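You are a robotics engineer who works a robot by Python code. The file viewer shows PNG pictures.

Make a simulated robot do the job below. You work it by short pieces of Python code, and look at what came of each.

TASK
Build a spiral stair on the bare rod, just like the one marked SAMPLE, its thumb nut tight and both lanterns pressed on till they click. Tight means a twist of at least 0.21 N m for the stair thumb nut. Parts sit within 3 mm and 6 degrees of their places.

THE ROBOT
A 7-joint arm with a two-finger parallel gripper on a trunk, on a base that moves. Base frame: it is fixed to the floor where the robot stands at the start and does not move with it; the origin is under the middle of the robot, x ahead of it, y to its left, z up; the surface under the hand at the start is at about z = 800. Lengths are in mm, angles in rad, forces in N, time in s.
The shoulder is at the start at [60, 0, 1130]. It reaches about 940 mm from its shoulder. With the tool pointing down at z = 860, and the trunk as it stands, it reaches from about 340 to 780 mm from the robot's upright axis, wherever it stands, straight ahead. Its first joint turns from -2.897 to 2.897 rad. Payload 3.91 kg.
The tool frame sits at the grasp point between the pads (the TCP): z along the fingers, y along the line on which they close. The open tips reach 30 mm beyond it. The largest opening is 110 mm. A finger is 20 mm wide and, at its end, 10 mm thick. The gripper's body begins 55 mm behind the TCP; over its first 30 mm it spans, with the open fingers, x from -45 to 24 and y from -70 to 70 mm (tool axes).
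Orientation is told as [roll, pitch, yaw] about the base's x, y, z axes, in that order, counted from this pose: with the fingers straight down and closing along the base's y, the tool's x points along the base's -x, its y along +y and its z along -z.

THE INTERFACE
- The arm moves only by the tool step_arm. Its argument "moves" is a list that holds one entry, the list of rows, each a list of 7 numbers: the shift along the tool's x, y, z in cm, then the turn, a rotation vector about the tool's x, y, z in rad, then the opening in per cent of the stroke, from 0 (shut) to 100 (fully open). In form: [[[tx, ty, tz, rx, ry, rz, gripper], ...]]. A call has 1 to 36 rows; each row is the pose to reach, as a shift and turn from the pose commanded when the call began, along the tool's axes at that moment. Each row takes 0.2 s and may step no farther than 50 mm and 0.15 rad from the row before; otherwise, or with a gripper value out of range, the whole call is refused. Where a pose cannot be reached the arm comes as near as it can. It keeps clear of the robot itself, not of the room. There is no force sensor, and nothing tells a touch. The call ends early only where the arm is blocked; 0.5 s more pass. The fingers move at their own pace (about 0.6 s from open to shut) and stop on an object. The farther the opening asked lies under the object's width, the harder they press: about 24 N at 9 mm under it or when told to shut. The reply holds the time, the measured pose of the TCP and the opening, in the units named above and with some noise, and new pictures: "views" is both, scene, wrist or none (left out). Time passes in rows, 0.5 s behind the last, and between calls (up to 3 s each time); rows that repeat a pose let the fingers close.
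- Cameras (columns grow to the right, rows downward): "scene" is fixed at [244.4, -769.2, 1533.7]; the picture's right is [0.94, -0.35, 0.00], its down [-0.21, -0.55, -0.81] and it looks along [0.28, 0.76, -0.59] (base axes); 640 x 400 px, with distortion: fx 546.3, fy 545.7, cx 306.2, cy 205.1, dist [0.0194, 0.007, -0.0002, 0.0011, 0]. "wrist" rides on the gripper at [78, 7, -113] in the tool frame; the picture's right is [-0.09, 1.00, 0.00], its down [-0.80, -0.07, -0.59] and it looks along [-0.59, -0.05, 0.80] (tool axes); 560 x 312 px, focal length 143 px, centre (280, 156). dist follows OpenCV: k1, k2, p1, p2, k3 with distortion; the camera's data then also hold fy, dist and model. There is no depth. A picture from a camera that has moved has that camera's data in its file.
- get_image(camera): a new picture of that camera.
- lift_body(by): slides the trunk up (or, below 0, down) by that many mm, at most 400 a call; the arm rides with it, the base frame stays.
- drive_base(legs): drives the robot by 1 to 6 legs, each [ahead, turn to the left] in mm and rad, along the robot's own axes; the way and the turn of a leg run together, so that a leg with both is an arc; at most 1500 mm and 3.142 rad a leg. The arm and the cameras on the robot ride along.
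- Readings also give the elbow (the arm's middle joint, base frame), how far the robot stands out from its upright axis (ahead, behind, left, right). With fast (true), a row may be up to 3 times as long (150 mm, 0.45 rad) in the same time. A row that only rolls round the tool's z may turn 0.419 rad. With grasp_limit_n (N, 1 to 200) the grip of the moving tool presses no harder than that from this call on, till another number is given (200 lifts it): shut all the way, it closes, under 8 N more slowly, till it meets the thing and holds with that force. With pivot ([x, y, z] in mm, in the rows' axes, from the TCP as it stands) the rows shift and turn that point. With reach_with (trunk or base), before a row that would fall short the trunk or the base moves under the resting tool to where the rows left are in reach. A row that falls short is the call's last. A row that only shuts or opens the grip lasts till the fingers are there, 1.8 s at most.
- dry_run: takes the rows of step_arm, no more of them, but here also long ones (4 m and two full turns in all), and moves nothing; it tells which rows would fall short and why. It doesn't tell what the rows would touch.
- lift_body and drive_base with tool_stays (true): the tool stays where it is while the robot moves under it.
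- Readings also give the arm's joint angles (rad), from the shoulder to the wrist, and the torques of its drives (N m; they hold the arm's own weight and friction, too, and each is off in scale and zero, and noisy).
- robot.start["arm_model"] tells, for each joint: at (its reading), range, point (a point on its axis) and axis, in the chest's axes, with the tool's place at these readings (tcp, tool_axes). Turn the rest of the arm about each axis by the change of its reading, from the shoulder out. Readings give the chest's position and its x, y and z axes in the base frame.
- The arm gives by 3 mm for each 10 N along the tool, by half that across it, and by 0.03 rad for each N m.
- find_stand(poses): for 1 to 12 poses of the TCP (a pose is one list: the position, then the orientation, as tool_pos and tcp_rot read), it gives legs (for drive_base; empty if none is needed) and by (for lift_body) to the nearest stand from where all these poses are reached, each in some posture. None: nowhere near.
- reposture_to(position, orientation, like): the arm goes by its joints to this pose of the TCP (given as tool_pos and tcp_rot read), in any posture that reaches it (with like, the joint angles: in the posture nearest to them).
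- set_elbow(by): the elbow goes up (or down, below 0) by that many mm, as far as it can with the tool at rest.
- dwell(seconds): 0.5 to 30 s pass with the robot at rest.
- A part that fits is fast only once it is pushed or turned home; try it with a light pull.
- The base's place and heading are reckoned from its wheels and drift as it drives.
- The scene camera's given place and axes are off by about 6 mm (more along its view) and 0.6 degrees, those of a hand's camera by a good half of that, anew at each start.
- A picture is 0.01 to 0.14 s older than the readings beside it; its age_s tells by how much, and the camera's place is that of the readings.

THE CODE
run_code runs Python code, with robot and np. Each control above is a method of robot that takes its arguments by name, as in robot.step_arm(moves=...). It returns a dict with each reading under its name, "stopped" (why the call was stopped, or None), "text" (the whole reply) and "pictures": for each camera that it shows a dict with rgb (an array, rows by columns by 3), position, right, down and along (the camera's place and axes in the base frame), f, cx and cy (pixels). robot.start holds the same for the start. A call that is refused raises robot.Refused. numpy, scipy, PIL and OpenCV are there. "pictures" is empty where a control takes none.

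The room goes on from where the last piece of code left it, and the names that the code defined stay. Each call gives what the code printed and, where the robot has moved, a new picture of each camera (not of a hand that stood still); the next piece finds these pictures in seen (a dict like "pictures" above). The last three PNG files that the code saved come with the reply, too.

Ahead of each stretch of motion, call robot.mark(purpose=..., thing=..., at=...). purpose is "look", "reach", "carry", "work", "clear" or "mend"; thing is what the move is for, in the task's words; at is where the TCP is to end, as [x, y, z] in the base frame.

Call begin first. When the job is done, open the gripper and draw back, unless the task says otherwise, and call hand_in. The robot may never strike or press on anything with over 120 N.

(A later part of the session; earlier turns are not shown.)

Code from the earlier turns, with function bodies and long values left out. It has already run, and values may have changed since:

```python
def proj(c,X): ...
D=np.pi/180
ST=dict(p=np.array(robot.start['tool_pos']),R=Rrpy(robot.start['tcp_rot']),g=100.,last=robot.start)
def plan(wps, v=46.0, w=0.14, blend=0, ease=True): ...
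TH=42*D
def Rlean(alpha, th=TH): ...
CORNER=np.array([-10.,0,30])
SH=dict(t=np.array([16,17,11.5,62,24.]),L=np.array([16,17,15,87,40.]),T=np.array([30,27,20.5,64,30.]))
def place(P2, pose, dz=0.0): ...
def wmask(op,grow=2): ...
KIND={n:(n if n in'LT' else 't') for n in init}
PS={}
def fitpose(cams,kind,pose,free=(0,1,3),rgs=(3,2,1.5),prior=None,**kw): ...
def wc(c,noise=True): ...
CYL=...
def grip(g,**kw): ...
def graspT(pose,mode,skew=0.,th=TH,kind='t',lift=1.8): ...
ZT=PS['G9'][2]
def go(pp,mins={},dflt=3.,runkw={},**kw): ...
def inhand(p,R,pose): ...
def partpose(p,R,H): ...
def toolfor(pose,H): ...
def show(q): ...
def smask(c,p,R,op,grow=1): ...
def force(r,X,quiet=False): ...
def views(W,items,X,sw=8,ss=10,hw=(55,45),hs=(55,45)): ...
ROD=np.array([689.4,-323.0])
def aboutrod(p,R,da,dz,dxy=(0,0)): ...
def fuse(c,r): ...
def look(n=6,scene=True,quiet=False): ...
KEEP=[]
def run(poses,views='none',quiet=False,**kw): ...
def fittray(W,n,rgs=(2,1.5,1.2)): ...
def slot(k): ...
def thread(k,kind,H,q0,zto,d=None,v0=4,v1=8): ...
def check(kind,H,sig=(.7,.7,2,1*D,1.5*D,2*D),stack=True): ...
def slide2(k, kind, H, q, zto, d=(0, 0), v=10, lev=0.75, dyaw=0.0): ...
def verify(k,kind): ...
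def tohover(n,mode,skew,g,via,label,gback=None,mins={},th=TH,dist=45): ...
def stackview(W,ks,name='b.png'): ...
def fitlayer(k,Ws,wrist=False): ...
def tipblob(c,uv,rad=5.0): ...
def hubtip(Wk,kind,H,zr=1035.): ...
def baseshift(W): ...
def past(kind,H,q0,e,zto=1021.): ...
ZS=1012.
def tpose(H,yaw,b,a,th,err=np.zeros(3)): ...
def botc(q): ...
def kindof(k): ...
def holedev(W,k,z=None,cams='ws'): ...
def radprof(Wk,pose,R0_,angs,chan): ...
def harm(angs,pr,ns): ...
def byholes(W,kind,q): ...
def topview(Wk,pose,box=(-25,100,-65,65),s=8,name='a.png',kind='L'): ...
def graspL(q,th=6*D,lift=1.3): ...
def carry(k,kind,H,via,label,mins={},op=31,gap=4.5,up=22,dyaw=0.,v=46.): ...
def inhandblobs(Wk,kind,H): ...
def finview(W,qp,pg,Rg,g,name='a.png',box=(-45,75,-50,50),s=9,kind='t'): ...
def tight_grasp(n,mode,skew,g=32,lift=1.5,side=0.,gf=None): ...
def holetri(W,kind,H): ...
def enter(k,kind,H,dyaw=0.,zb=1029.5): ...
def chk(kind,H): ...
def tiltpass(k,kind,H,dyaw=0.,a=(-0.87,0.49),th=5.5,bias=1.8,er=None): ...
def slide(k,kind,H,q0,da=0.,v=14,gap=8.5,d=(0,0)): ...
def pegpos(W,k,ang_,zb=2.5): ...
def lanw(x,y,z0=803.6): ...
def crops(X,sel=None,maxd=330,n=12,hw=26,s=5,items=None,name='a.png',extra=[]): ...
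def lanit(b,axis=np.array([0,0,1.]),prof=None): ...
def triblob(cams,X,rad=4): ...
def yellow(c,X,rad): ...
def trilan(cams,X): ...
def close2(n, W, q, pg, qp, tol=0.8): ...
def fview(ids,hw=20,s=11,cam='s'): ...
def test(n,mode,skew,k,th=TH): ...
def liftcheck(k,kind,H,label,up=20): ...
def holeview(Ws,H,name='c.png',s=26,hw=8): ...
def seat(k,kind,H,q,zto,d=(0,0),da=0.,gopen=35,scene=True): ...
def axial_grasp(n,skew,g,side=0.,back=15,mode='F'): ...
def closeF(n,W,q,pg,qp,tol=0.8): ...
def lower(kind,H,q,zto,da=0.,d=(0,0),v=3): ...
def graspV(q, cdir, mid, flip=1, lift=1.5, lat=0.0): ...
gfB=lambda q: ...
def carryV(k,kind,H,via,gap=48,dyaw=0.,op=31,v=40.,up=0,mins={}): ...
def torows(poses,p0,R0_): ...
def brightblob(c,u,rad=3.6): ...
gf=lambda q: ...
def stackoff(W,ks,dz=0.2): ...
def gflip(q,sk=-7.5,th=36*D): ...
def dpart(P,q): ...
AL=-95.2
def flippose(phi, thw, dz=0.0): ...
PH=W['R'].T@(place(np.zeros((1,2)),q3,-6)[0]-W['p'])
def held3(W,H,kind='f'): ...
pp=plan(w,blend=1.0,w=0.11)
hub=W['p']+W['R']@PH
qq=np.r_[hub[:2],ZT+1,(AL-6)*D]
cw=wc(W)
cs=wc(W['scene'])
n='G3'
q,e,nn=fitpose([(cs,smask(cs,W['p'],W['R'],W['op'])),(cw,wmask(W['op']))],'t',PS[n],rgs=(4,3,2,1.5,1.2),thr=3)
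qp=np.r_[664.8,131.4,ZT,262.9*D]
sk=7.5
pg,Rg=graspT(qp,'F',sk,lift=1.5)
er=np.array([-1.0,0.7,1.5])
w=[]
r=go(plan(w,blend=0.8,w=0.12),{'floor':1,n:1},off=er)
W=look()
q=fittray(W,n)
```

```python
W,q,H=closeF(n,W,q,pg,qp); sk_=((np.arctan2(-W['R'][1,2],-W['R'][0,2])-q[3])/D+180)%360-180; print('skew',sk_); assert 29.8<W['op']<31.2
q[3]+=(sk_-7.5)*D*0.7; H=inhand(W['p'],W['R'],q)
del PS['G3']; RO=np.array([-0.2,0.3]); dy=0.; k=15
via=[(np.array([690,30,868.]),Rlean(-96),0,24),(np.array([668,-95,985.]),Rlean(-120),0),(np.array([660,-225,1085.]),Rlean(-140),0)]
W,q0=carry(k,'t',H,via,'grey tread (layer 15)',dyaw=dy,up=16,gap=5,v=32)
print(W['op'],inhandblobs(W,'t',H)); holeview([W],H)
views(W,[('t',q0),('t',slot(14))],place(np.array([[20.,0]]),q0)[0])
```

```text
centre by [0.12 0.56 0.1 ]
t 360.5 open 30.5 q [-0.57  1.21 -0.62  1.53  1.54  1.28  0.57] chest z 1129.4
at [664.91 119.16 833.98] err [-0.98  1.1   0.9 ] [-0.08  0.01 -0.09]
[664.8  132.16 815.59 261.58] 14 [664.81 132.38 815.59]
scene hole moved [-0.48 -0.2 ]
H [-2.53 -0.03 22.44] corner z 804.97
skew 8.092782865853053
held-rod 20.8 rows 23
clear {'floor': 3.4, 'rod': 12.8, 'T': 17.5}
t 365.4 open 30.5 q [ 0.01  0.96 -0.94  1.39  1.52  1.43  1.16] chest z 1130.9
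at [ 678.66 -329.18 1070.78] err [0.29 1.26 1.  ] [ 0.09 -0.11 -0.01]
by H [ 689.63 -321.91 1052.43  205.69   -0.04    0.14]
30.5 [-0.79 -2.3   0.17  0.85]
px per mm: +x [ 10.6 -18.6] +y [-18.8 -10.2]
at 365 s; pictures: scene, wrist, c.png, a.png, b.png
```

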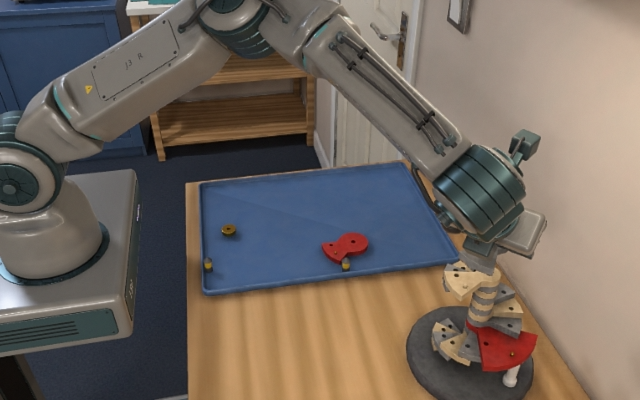

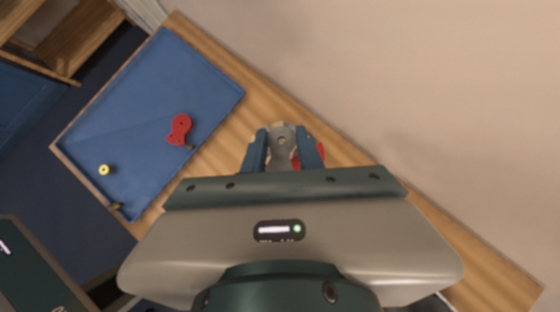

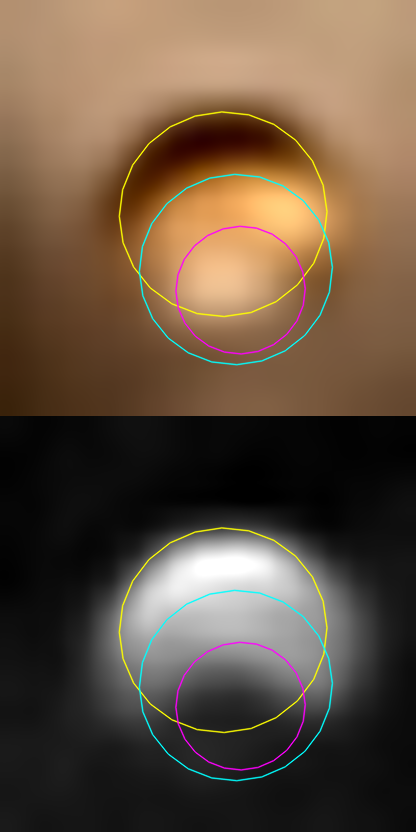

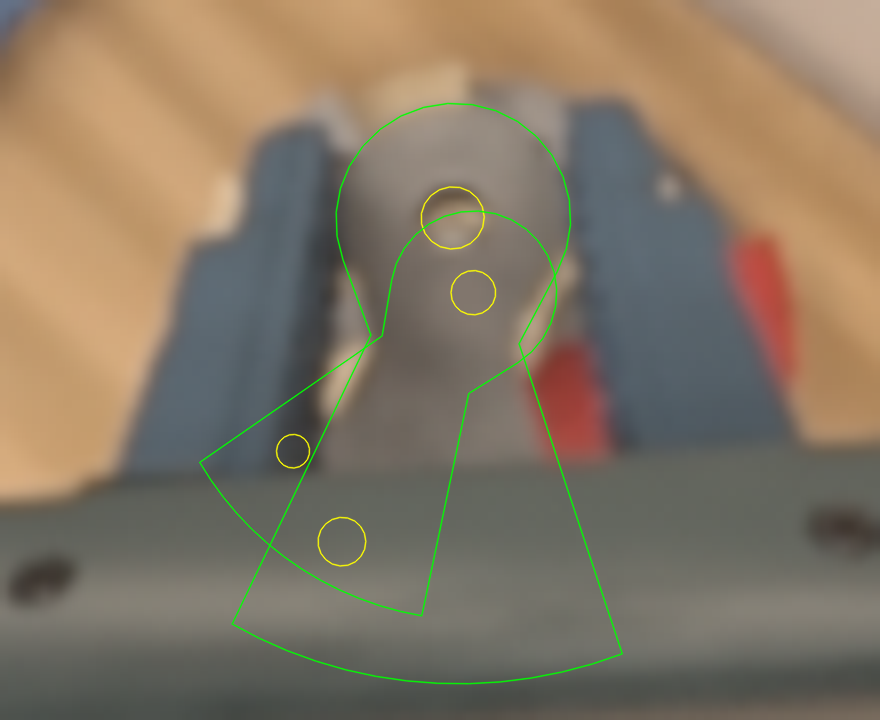

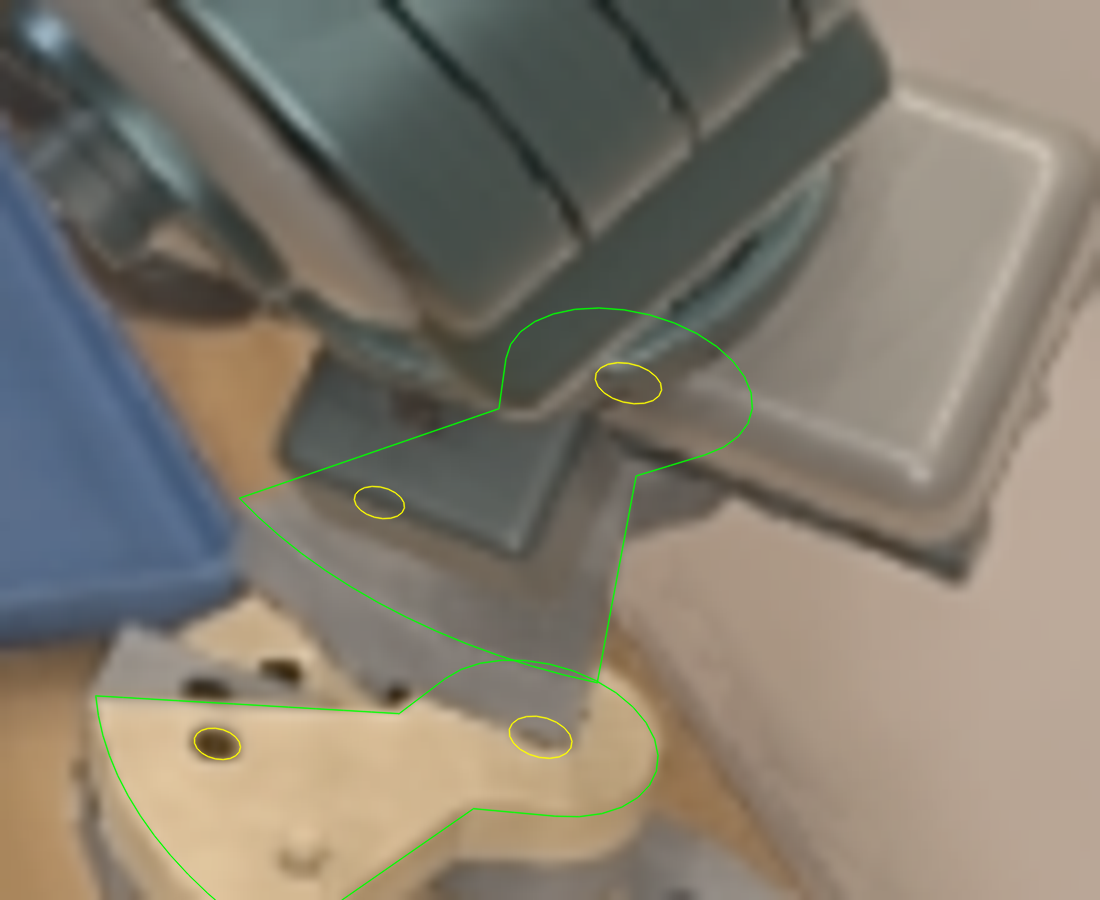

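```python
Wp=W
r=run(plan([(ST['p']+[-1.3,-0.4,-1.8],ST['R'],0,2.0)])); W=look(); q0=partpose(W['p'],W['R'],H); print(show(q0)); holeview([Wp,W],H)
```

```text
t 366.2 open 30.5 q [ 0.01  0.97 -0.96  1.39  1.53  1.44  1.15] chest z 1128.8
at [ 676.81 -329.26 1068.34] err [-0.25  1.58  0.35] [ 0.09 -0.07 -0.03]
[ 687.77 -322.   1049.98  205.67   -0.04    0.1 ]
px per mm: +x [ 10.7 -18.9] +y [-19.  -10.4]
at 366 s; pictures: scene, wrist, c.png
```

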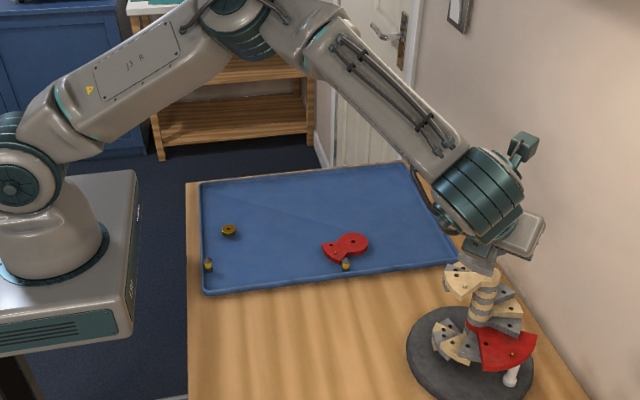

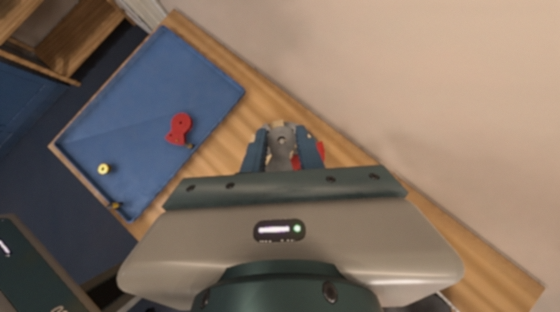

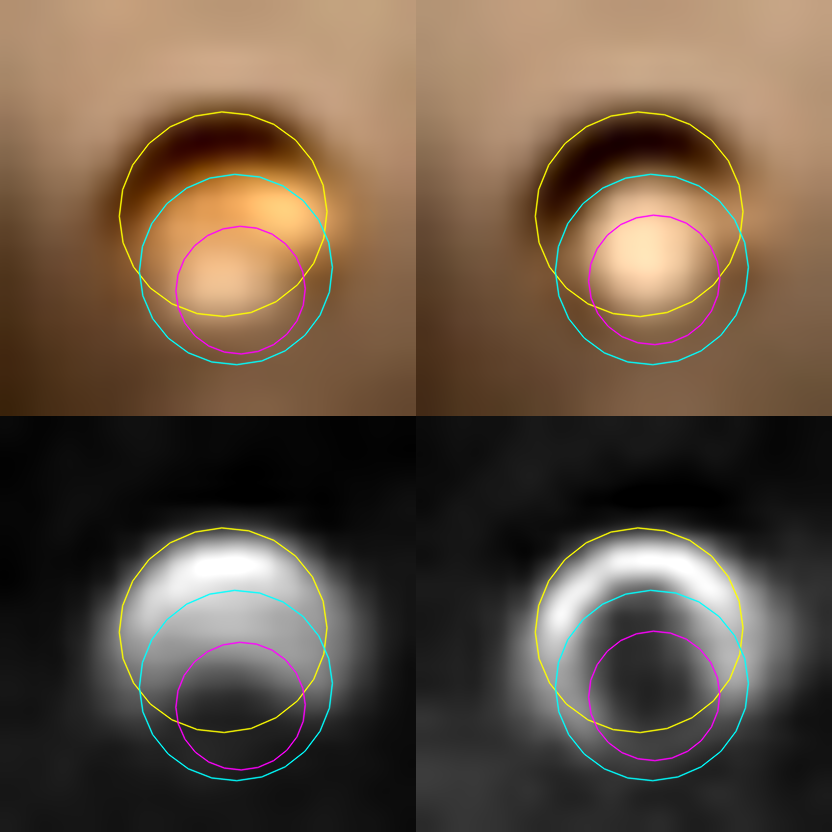

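```python
p0=ST['p']+[0.7,0.2,0]
r=run(plan([(p0+[0,0,-0.5],ST['R'],0,1.0),(p0+[0,0,-7],ST['R'],0,3.0)],blend=0.5)); W,q0,d,F=chk('t',H); holeview([KEEP[-2],W],H)
print('commanded bottom',(botc(partpose(ST['p'],ST['R'],H))-np.r_[ROD,ZS]).round(2))
```

```text
t 367.4 open 30.5 q [ 0.01  0.97 -0.95  1.4   1.54  1.44  1.14] chest z 1128.9
at [ 676.59 -329.22 1064.86] err [-1.17  1.41  3.87] [ 0.27 -0.36  0.01]
by H [ 687.64 -321.9  1046.57  205.71   -0.09    0.44] bottom [-1.68  1.16 22.57]
F on hand [-1.5  0.5  6.2] dtau [ 0.12  3.76  1.39  0.99 -0.58 -0.57  0.02]
hole off by H: radial 0.57, turn 0.70 deg, droop 1.46 deg [ 0.4 -0.1 -0.6 -0.3]
px per mm: +x [ 10.9 -19.3] +y [-19.4 -10.6]
commanded bottom [-0.7 -0.4 18.6]
at 367 s; pictures: scene, wrist, c.png
```

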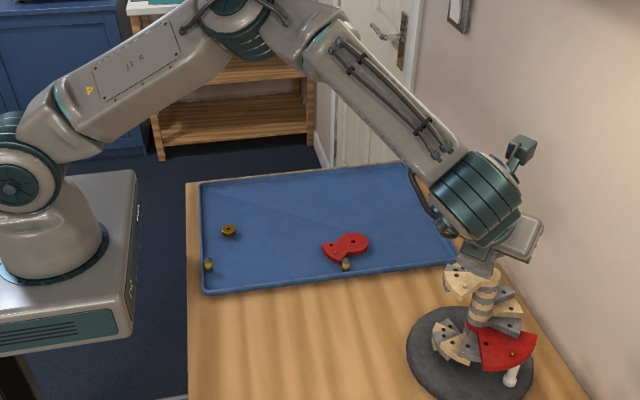

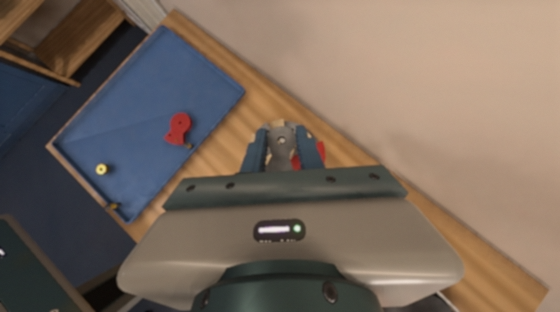

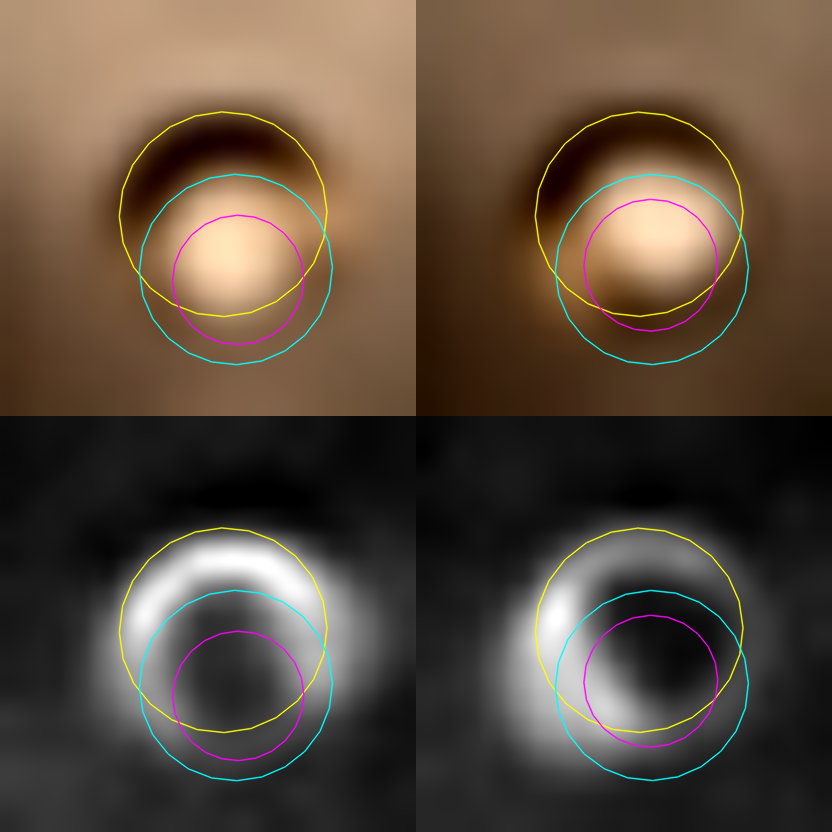

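```python
robot.mark(purpose='mend',thing='grey tread (layer 15)',at=list(map(float,ST['p'])))
p0=ST['p'].copy()
r=run(plan([(p0+[0.5,0.1,3.9],ST['R'],0,4),(p0+[0.95,0.2,4.1],ST['R'],0,0.4),(p0+[0.85,0.15,0],ST['R'],0,2)],blend=0.5)); W,q0,d,F=chk('t',H); holeview([KEEP[-2],W],H)
print('commanded bottom',(botc(partpose(ST['p'],ST['R'],H))-np.r_[ROD,ZS]).round(2))
```

```text
t 369.0 open 30.5 q [ 0.01  0.98 -0.94  1.4   1.53  1.43  1.14] chest z 1128.8
at [ 678.8  -328.72 1061.54] err [0.19 1.77 0.55] [ 0.16 -0.02  0.01]
by H [ 689.75 -321.43 1043.18  205.71   -0.13    0.09] bottom [ 0.35  1.6  19.18]
F on hand [-0.5 -0.4 -0.3] dtau [-0.56 -0.5   0.04  0.22  0.14  0.03 -0.04]
hole off by H: radial 0.83, turn 0.44 deg, droop 1.84 deg [-0.2  0.   0.4  0.2]
px per mm: +x [ 11.2 -19.7] +y [-19.8 -10.8]
commanded bottom [ 0.15 -0.25 18.6 ]
at 369 s; pictures: scene, wrist, c.png
```

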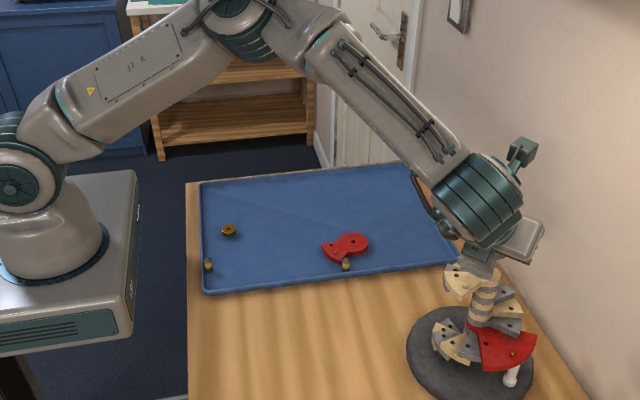

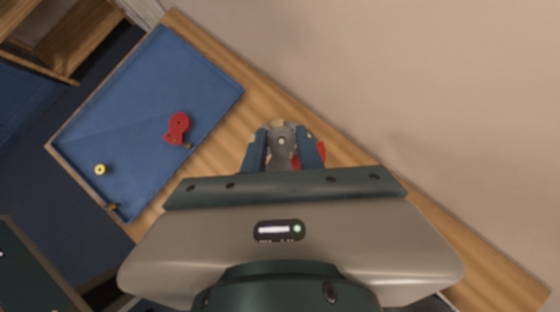

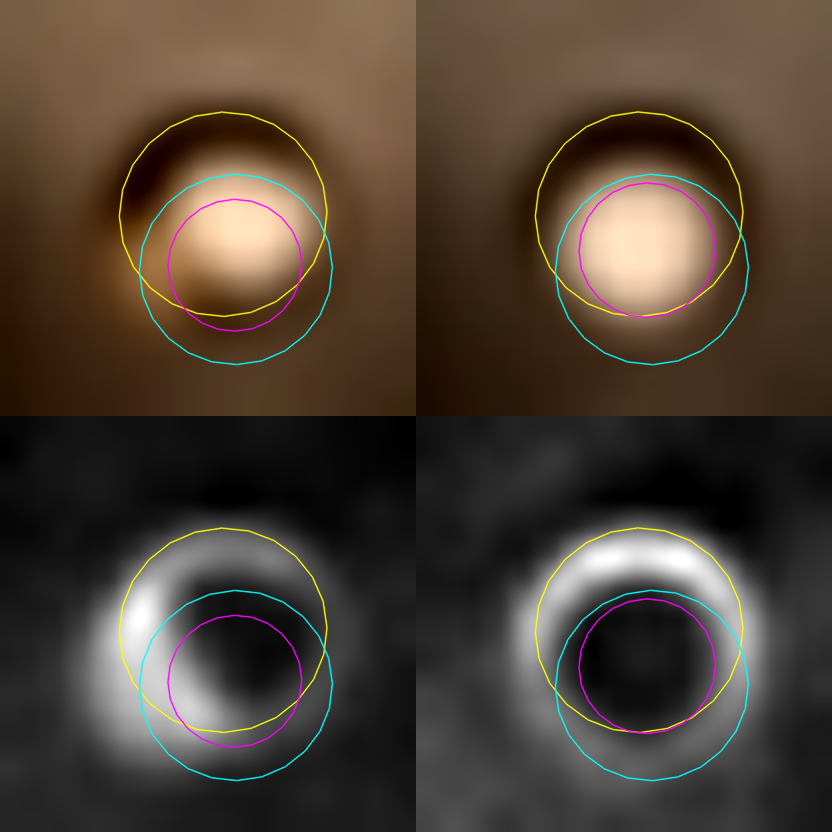

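```python
robot.mark(purpose='carry',thing='grey tread (layer 15)',at=list(map(float,toolfor(slot(k),H)[0])))
RO=np.array([0.,0.])
W,q0,d,F=tiltpass(k,'t',H,0.,a=(0.87,-0.49),er=np.array([0.0,0.05,0.6]))
views(W,[('t',q0),('t',slot(14))],place(np.array([[20.,0]]),q0)[0]); holeview([W],H)
```

```text
clear {'rod': 9.0}
t 371.5 open 30.5 q [ 0.02  1.   -0.91  1.41  1.54  1.4   1.11] chest z 1128.7
at [ 678.07 -329.64 1037.13] err [-0.39  0.65 -0.06] [0.08 0.16 0.11]
by H [ 688.94 -322.35 1018.72  205.81   -0.14   -0.11] bottom [-0.49  0.67 -5.28]
F on hand [ 0.8  0.9 -0.5] dtau [ 1.08 -0.25 -0.31  0.14 -0.03 -0.08 -0.02]
hole off by H: radial 1.04, turn 0.45 deg, droop 2.80 deg [ 0.2 -0.  -0.4 -0.2]
px per mm: +x [ 13.2 -23. ] +y [-23.2 -12.6]
at 372 s; pictures: scene, wrist, a.png, b.png, c.png
```

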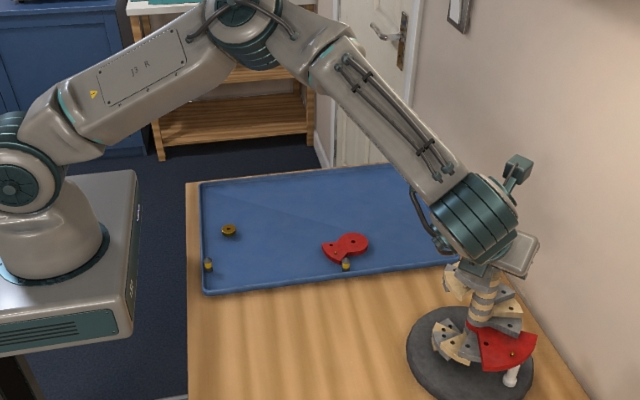

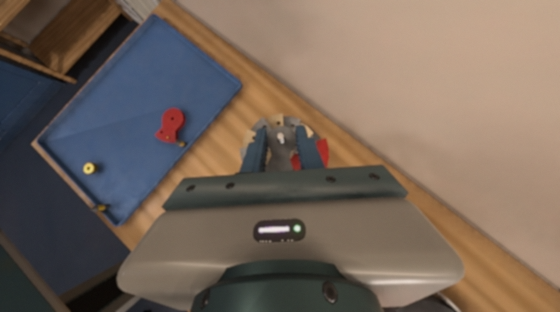

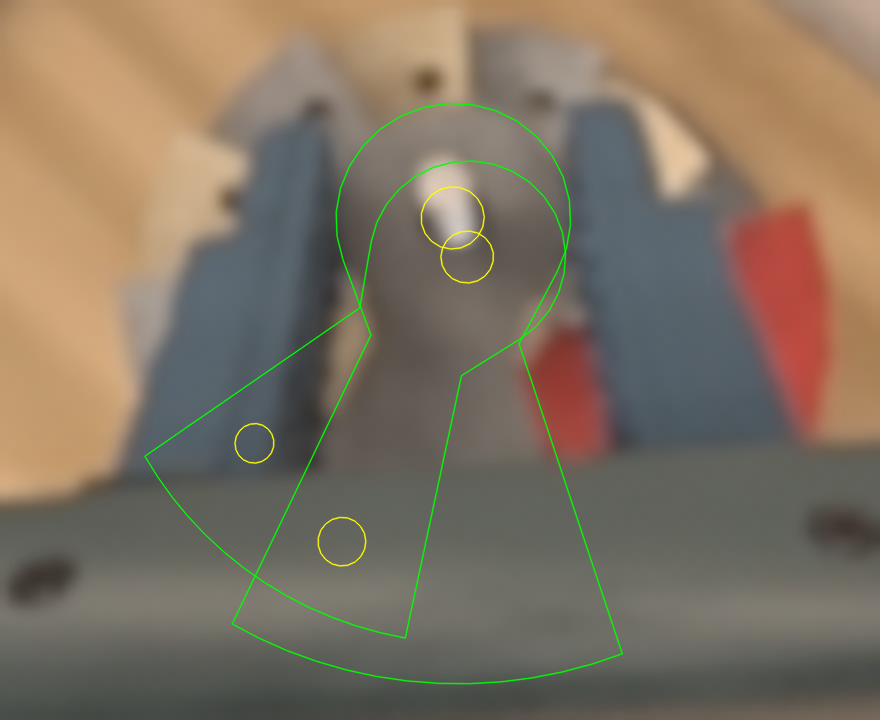

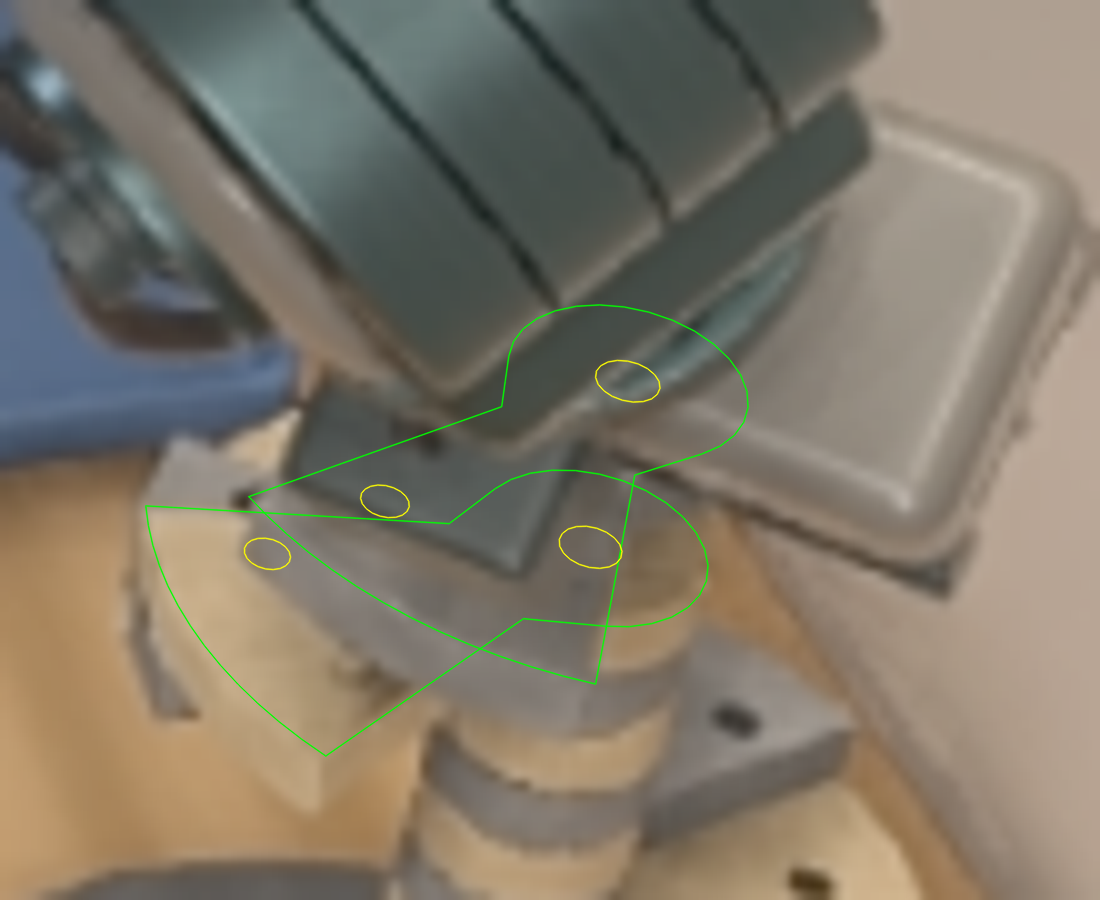

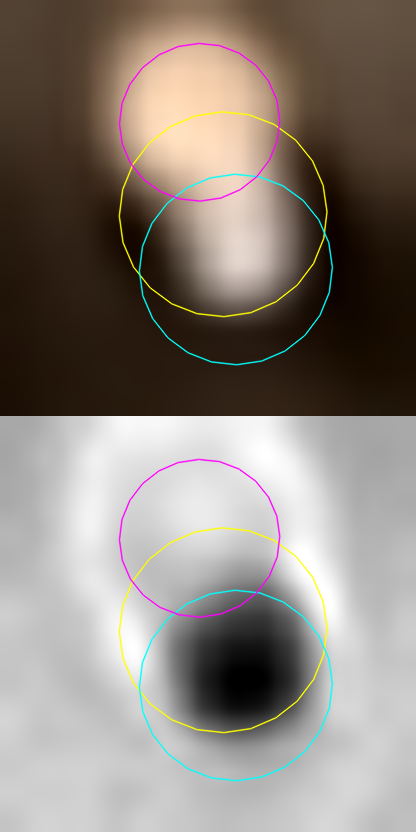

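```python
p,R=aboutrod(ST['p'],ST['R'],-0.55*D,slot(k)[2]+8.5-q0[2],(0.1,0.1)); p2=p+[0,0,-5.5]
r=go(plan([(p,R,0,7),(p2,R,0,3)],blend=1.0),dict(t14=0.3),op=30.5,off=ST['err']); W=look(); q0=partpose(W['p'],W['R'],H); print(show(q0),slot(k)[2]); force(r,q0[:3])
views(W,[('t',q0),('t',slot(14))],place(np.array([[20.,0]]),q0)[0],hw=(62,45),hs=(45,35),ss=13)
```

```text
clear {'t14': 4.4, 'rod': 10.5, 't13': 16.4}
t 372.8 open 30.5 q [ 0.02  1.03 -0.92  1.42  1.58  1.39  1.09] chest z 1130.3
at [ 678.44 -328.62 1020.82] err [-0.06  1.47  0.05] [0.14 0.07 0.19]
[ 689.4  -321.4  1002.44  205.34   -0.16    0.  ] 999.3
F on hand [-0.  -0.2 -0.3] dtau [-0.05 -0.24  0.09  0.12  0.07  0.06 -0.02]
at 373 s; pictures: scene, wrist, a.png, b.png
```

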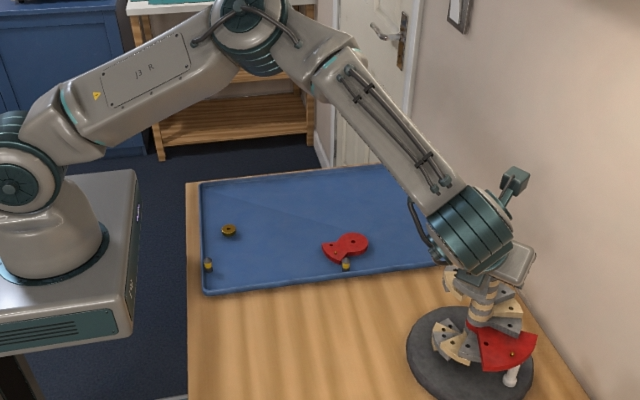

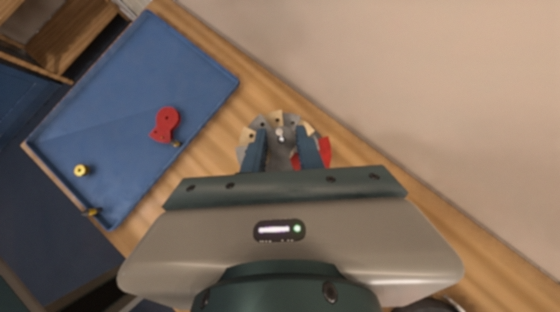

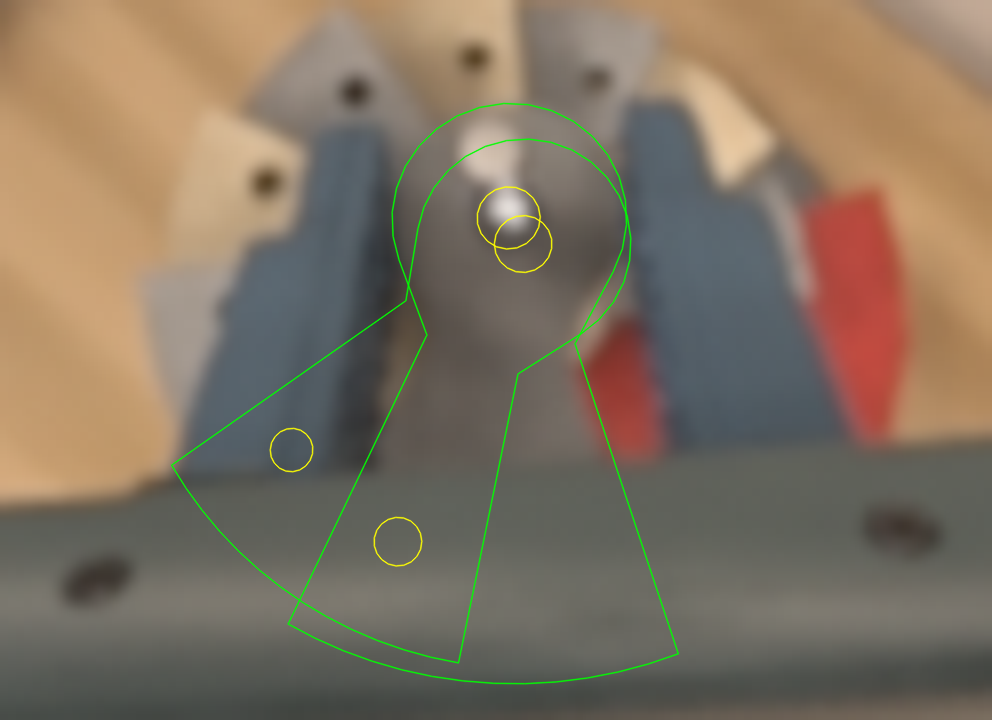

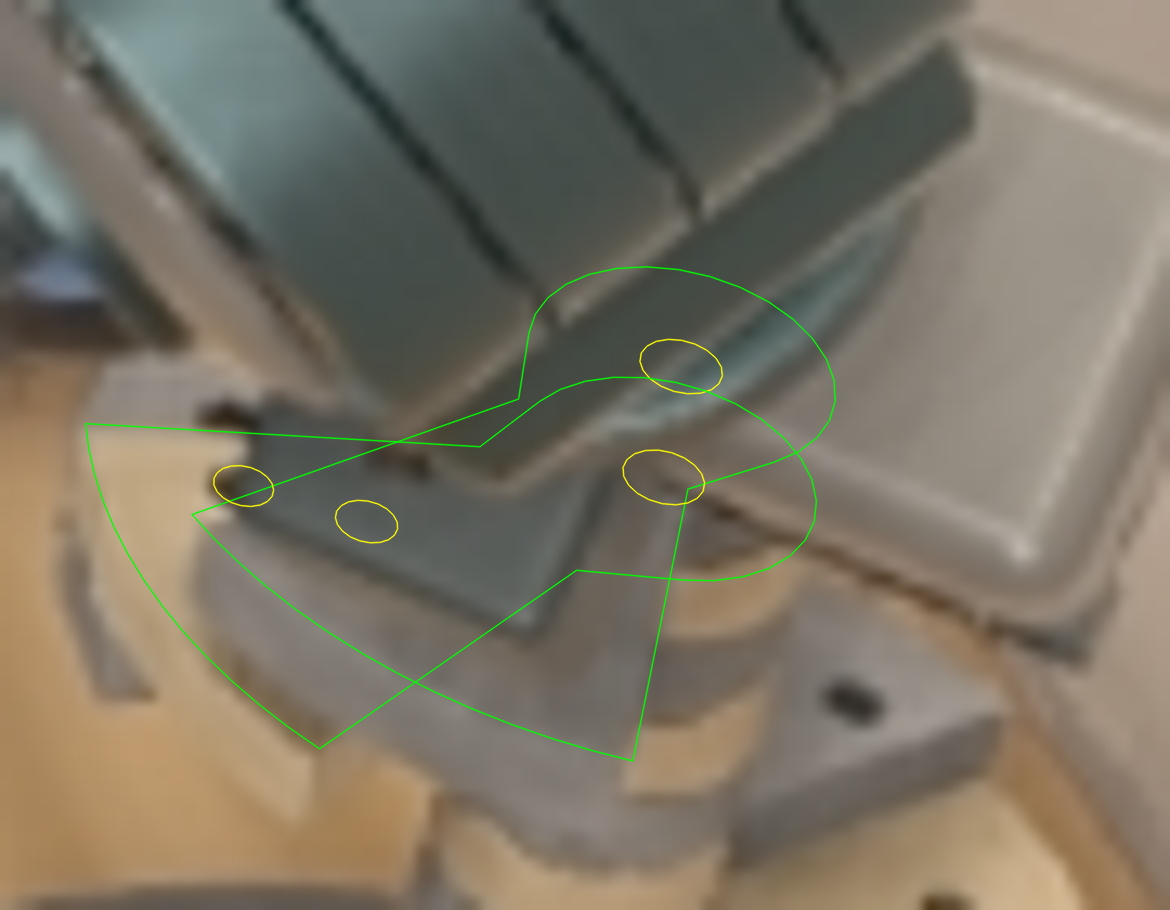

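```python
robot.mark(purpose='clear',thing='grey tread (layer 15)',at=list(map(float,ST['p']-45*ST['R'][:,2])))
r=grip(35); W=look(8); PS['t15']=slot(15); KIND['t15']='t'
views(W,[('t',slot(15)),('t',slot(14))],place(np.array([[20.,0]]),slot(15))[0],hw=(62,45),hs=(45,35),ss=13)
print(SH['T'])
best=[]
for i,k_ in enumerate(KEEP):
    c=wc(k_); X=PS['T'][:3]; d=X-c['position']
    if d@c['along']<30: continue
    u=proj(c,X)[0]
    if 40<u[0]<520 and 30<u[1]<280 and not wmask(k_['op'])[int(u[1]),int(u[0])]: best.append((round(np.linalg.norm(d)),i,round(np.arccos(-d[2]/np.linalg.norm(d))/D)))
print(sorted(best)[:12])
i=[b for b in sorted(best) if b[1]>140][0][1]; qT=fittray(KEEP[i],'T'); topview(KEEP[i],qT,box=(-45,80,-50,50),s=9,name='c.png',kind='T'); print(i)
```

```text
t 373.4 open 38.4 q [ 0.02  1.03 -0.92  1.42  1.58  1.39  1.09] chest z 1130.3
at [ 678.46 -328.54 1020.27] err [-0.03  1.55 -0.49] [0.15 0.11 0.2 ]
[29.82309991 27.5490704  19.66196871 63.96896914 29.92214074]
[(178, 61, 38), (179, 60, 38), (182, 46, 32), (182, 47, 32), (183, 45, 33), (194, 10, 37), (194, 11, 37), (196, 62, 34), (215, 59, 30), (221, 44, 28), (223, 167, 42), (224, 166, 42)]
T [628.51  -6.74 815.59 192.59] moved [3.17 2.47 0.   0.41] 0.24 80
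167
at 373 s; pictures: scene, wrist, a.png, b.png, c.png
```

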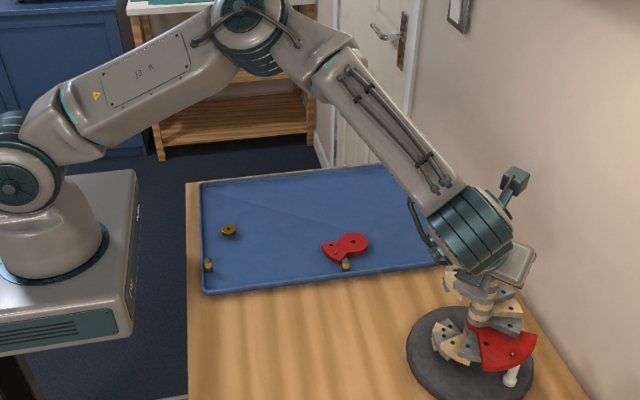

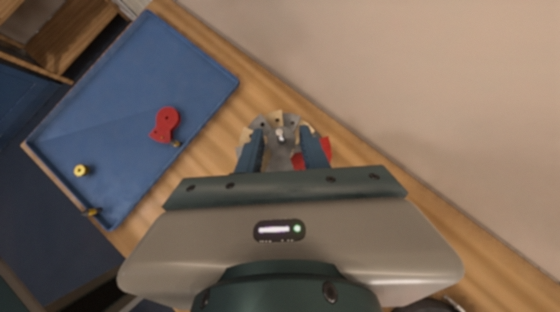

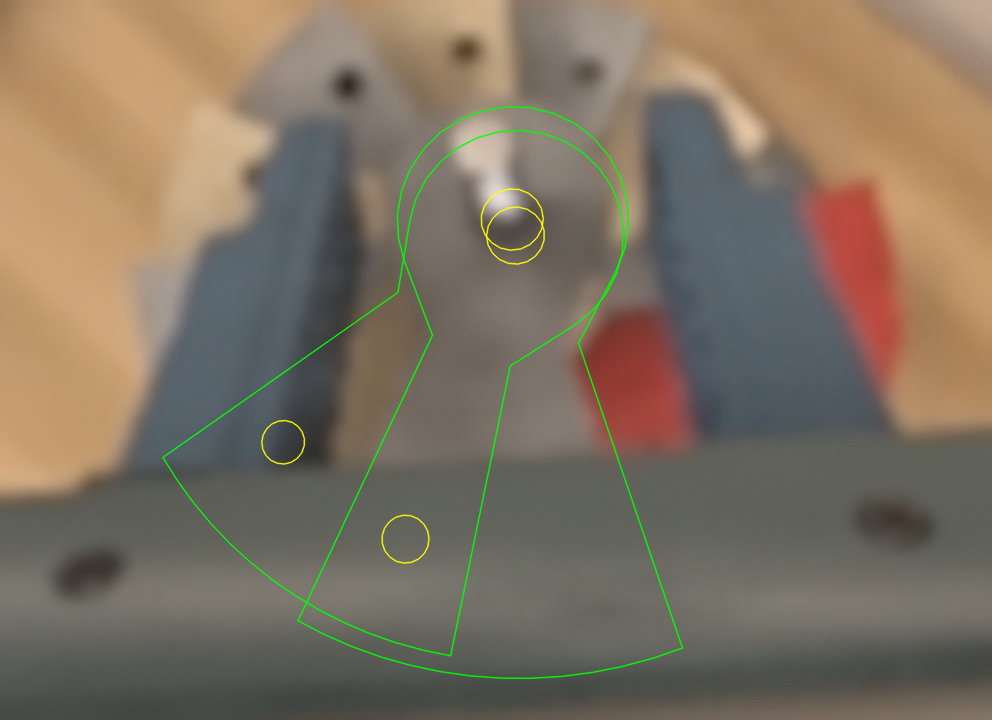

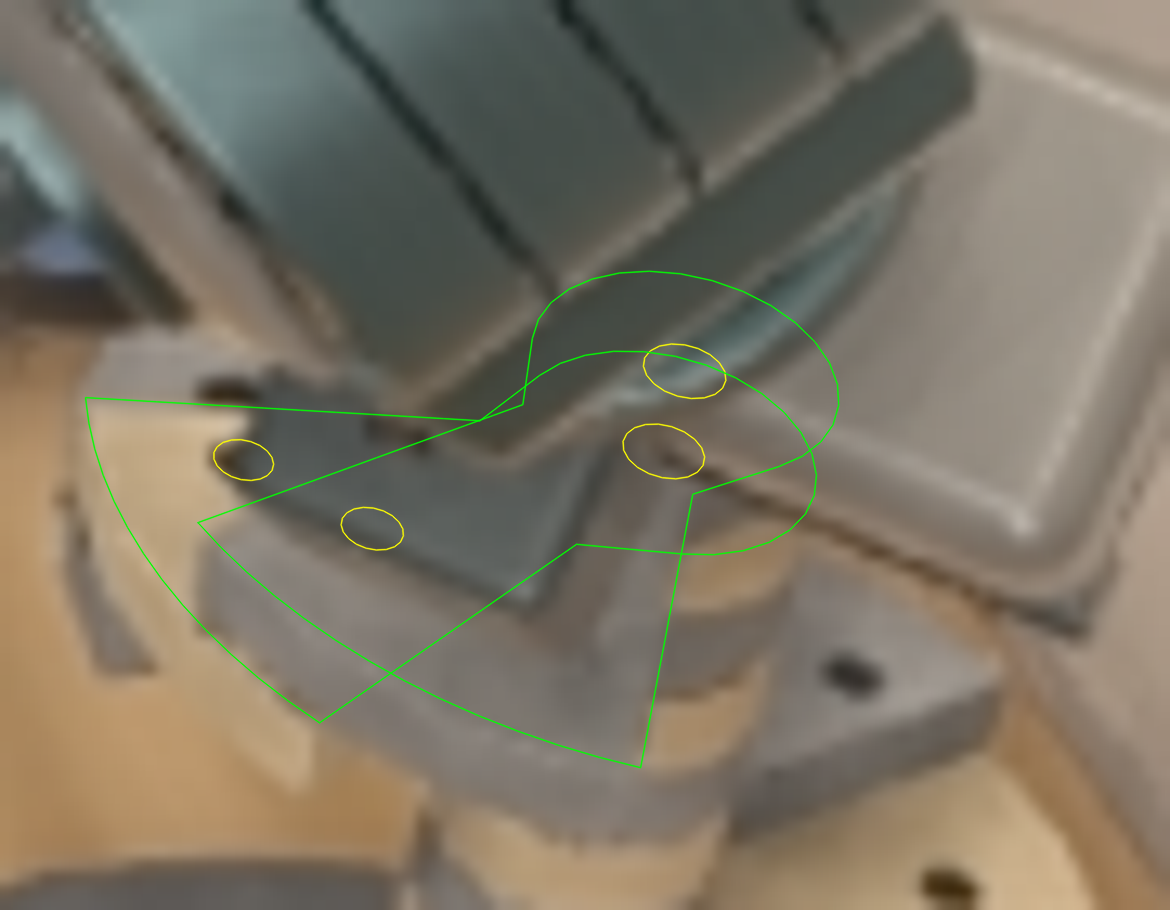

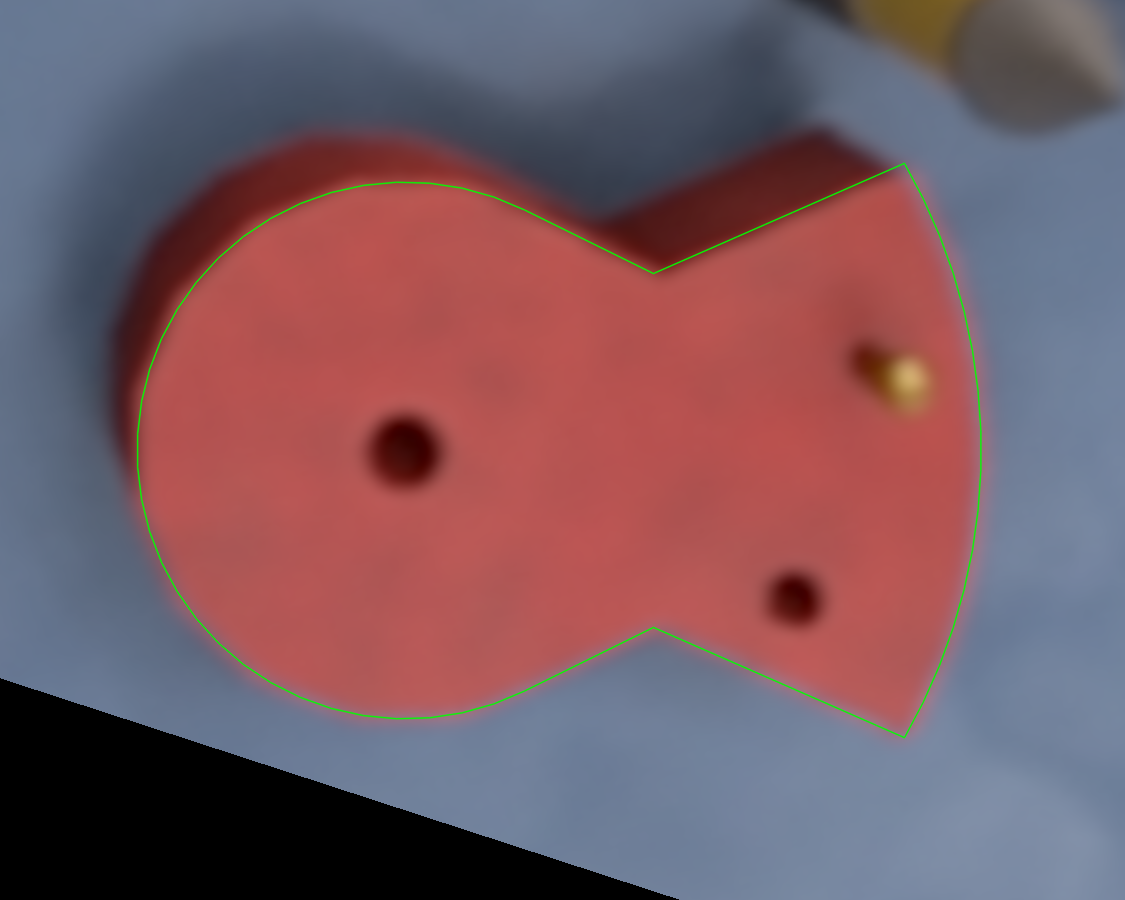

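```python
n='T'; PS[n]=np.r_[627.3,-7.8,ZT,192.5*D]; sk=7.5
CYL['lan2']=(583.5,-69.5,9.5,840)
via=[(np.array([615,-250,1060.]),Rlean(-150),50),(np.array([590,-90,960.]),Rlean(-157),61)]
W,qp=tohover(n,'F',sk,61,via,'red top plate',dist=42); qh=byholes(W,'T',qp)
stackview(W,[13,14,15]); fitlayer(15,[W]); holedev(W,15,slot(15)[2]+0.2,'s')
pg,Rg=graspT(qp,'F',sk,lift=1.5); finview(W,qp,pg,Rg,61,name='a.png',box=(-50,80,-60,70),s=8,kind='T')
```

```text
clear {'t15': 2.0, 'rod': 4.1, 't14': 6.8, 'lan2': 16.1, 't13': 18.4}
t 376.6 open 67.0 q [-0.67  1.01 -0.73  2.28  2.41  1.05  0.67] chest z 1129.1
at [588.41 -20.06 867.03] err [-0.6   1.67  1.44] [0.14 0.07 0.23]
T [629.55  -6.89 815.59 192.33] moved [ 2.25  0.91  0.   -0.17] 0.24 58
by holes [629.3   -6.9  815.59] 192.8 r 46.02
scene: layer 15 dz -0.12 dyaw -0.14 0.44 66
layer 15 hub off [-1.04  0.08] dyaw 0.9 peg r 46.73 peg dev -0.01 0.36 64
hole 15 dev,r (wrist; scene) [ 0.98 46.45]
at 377 s; pictures: scene, wrist, b.png, a.png
```

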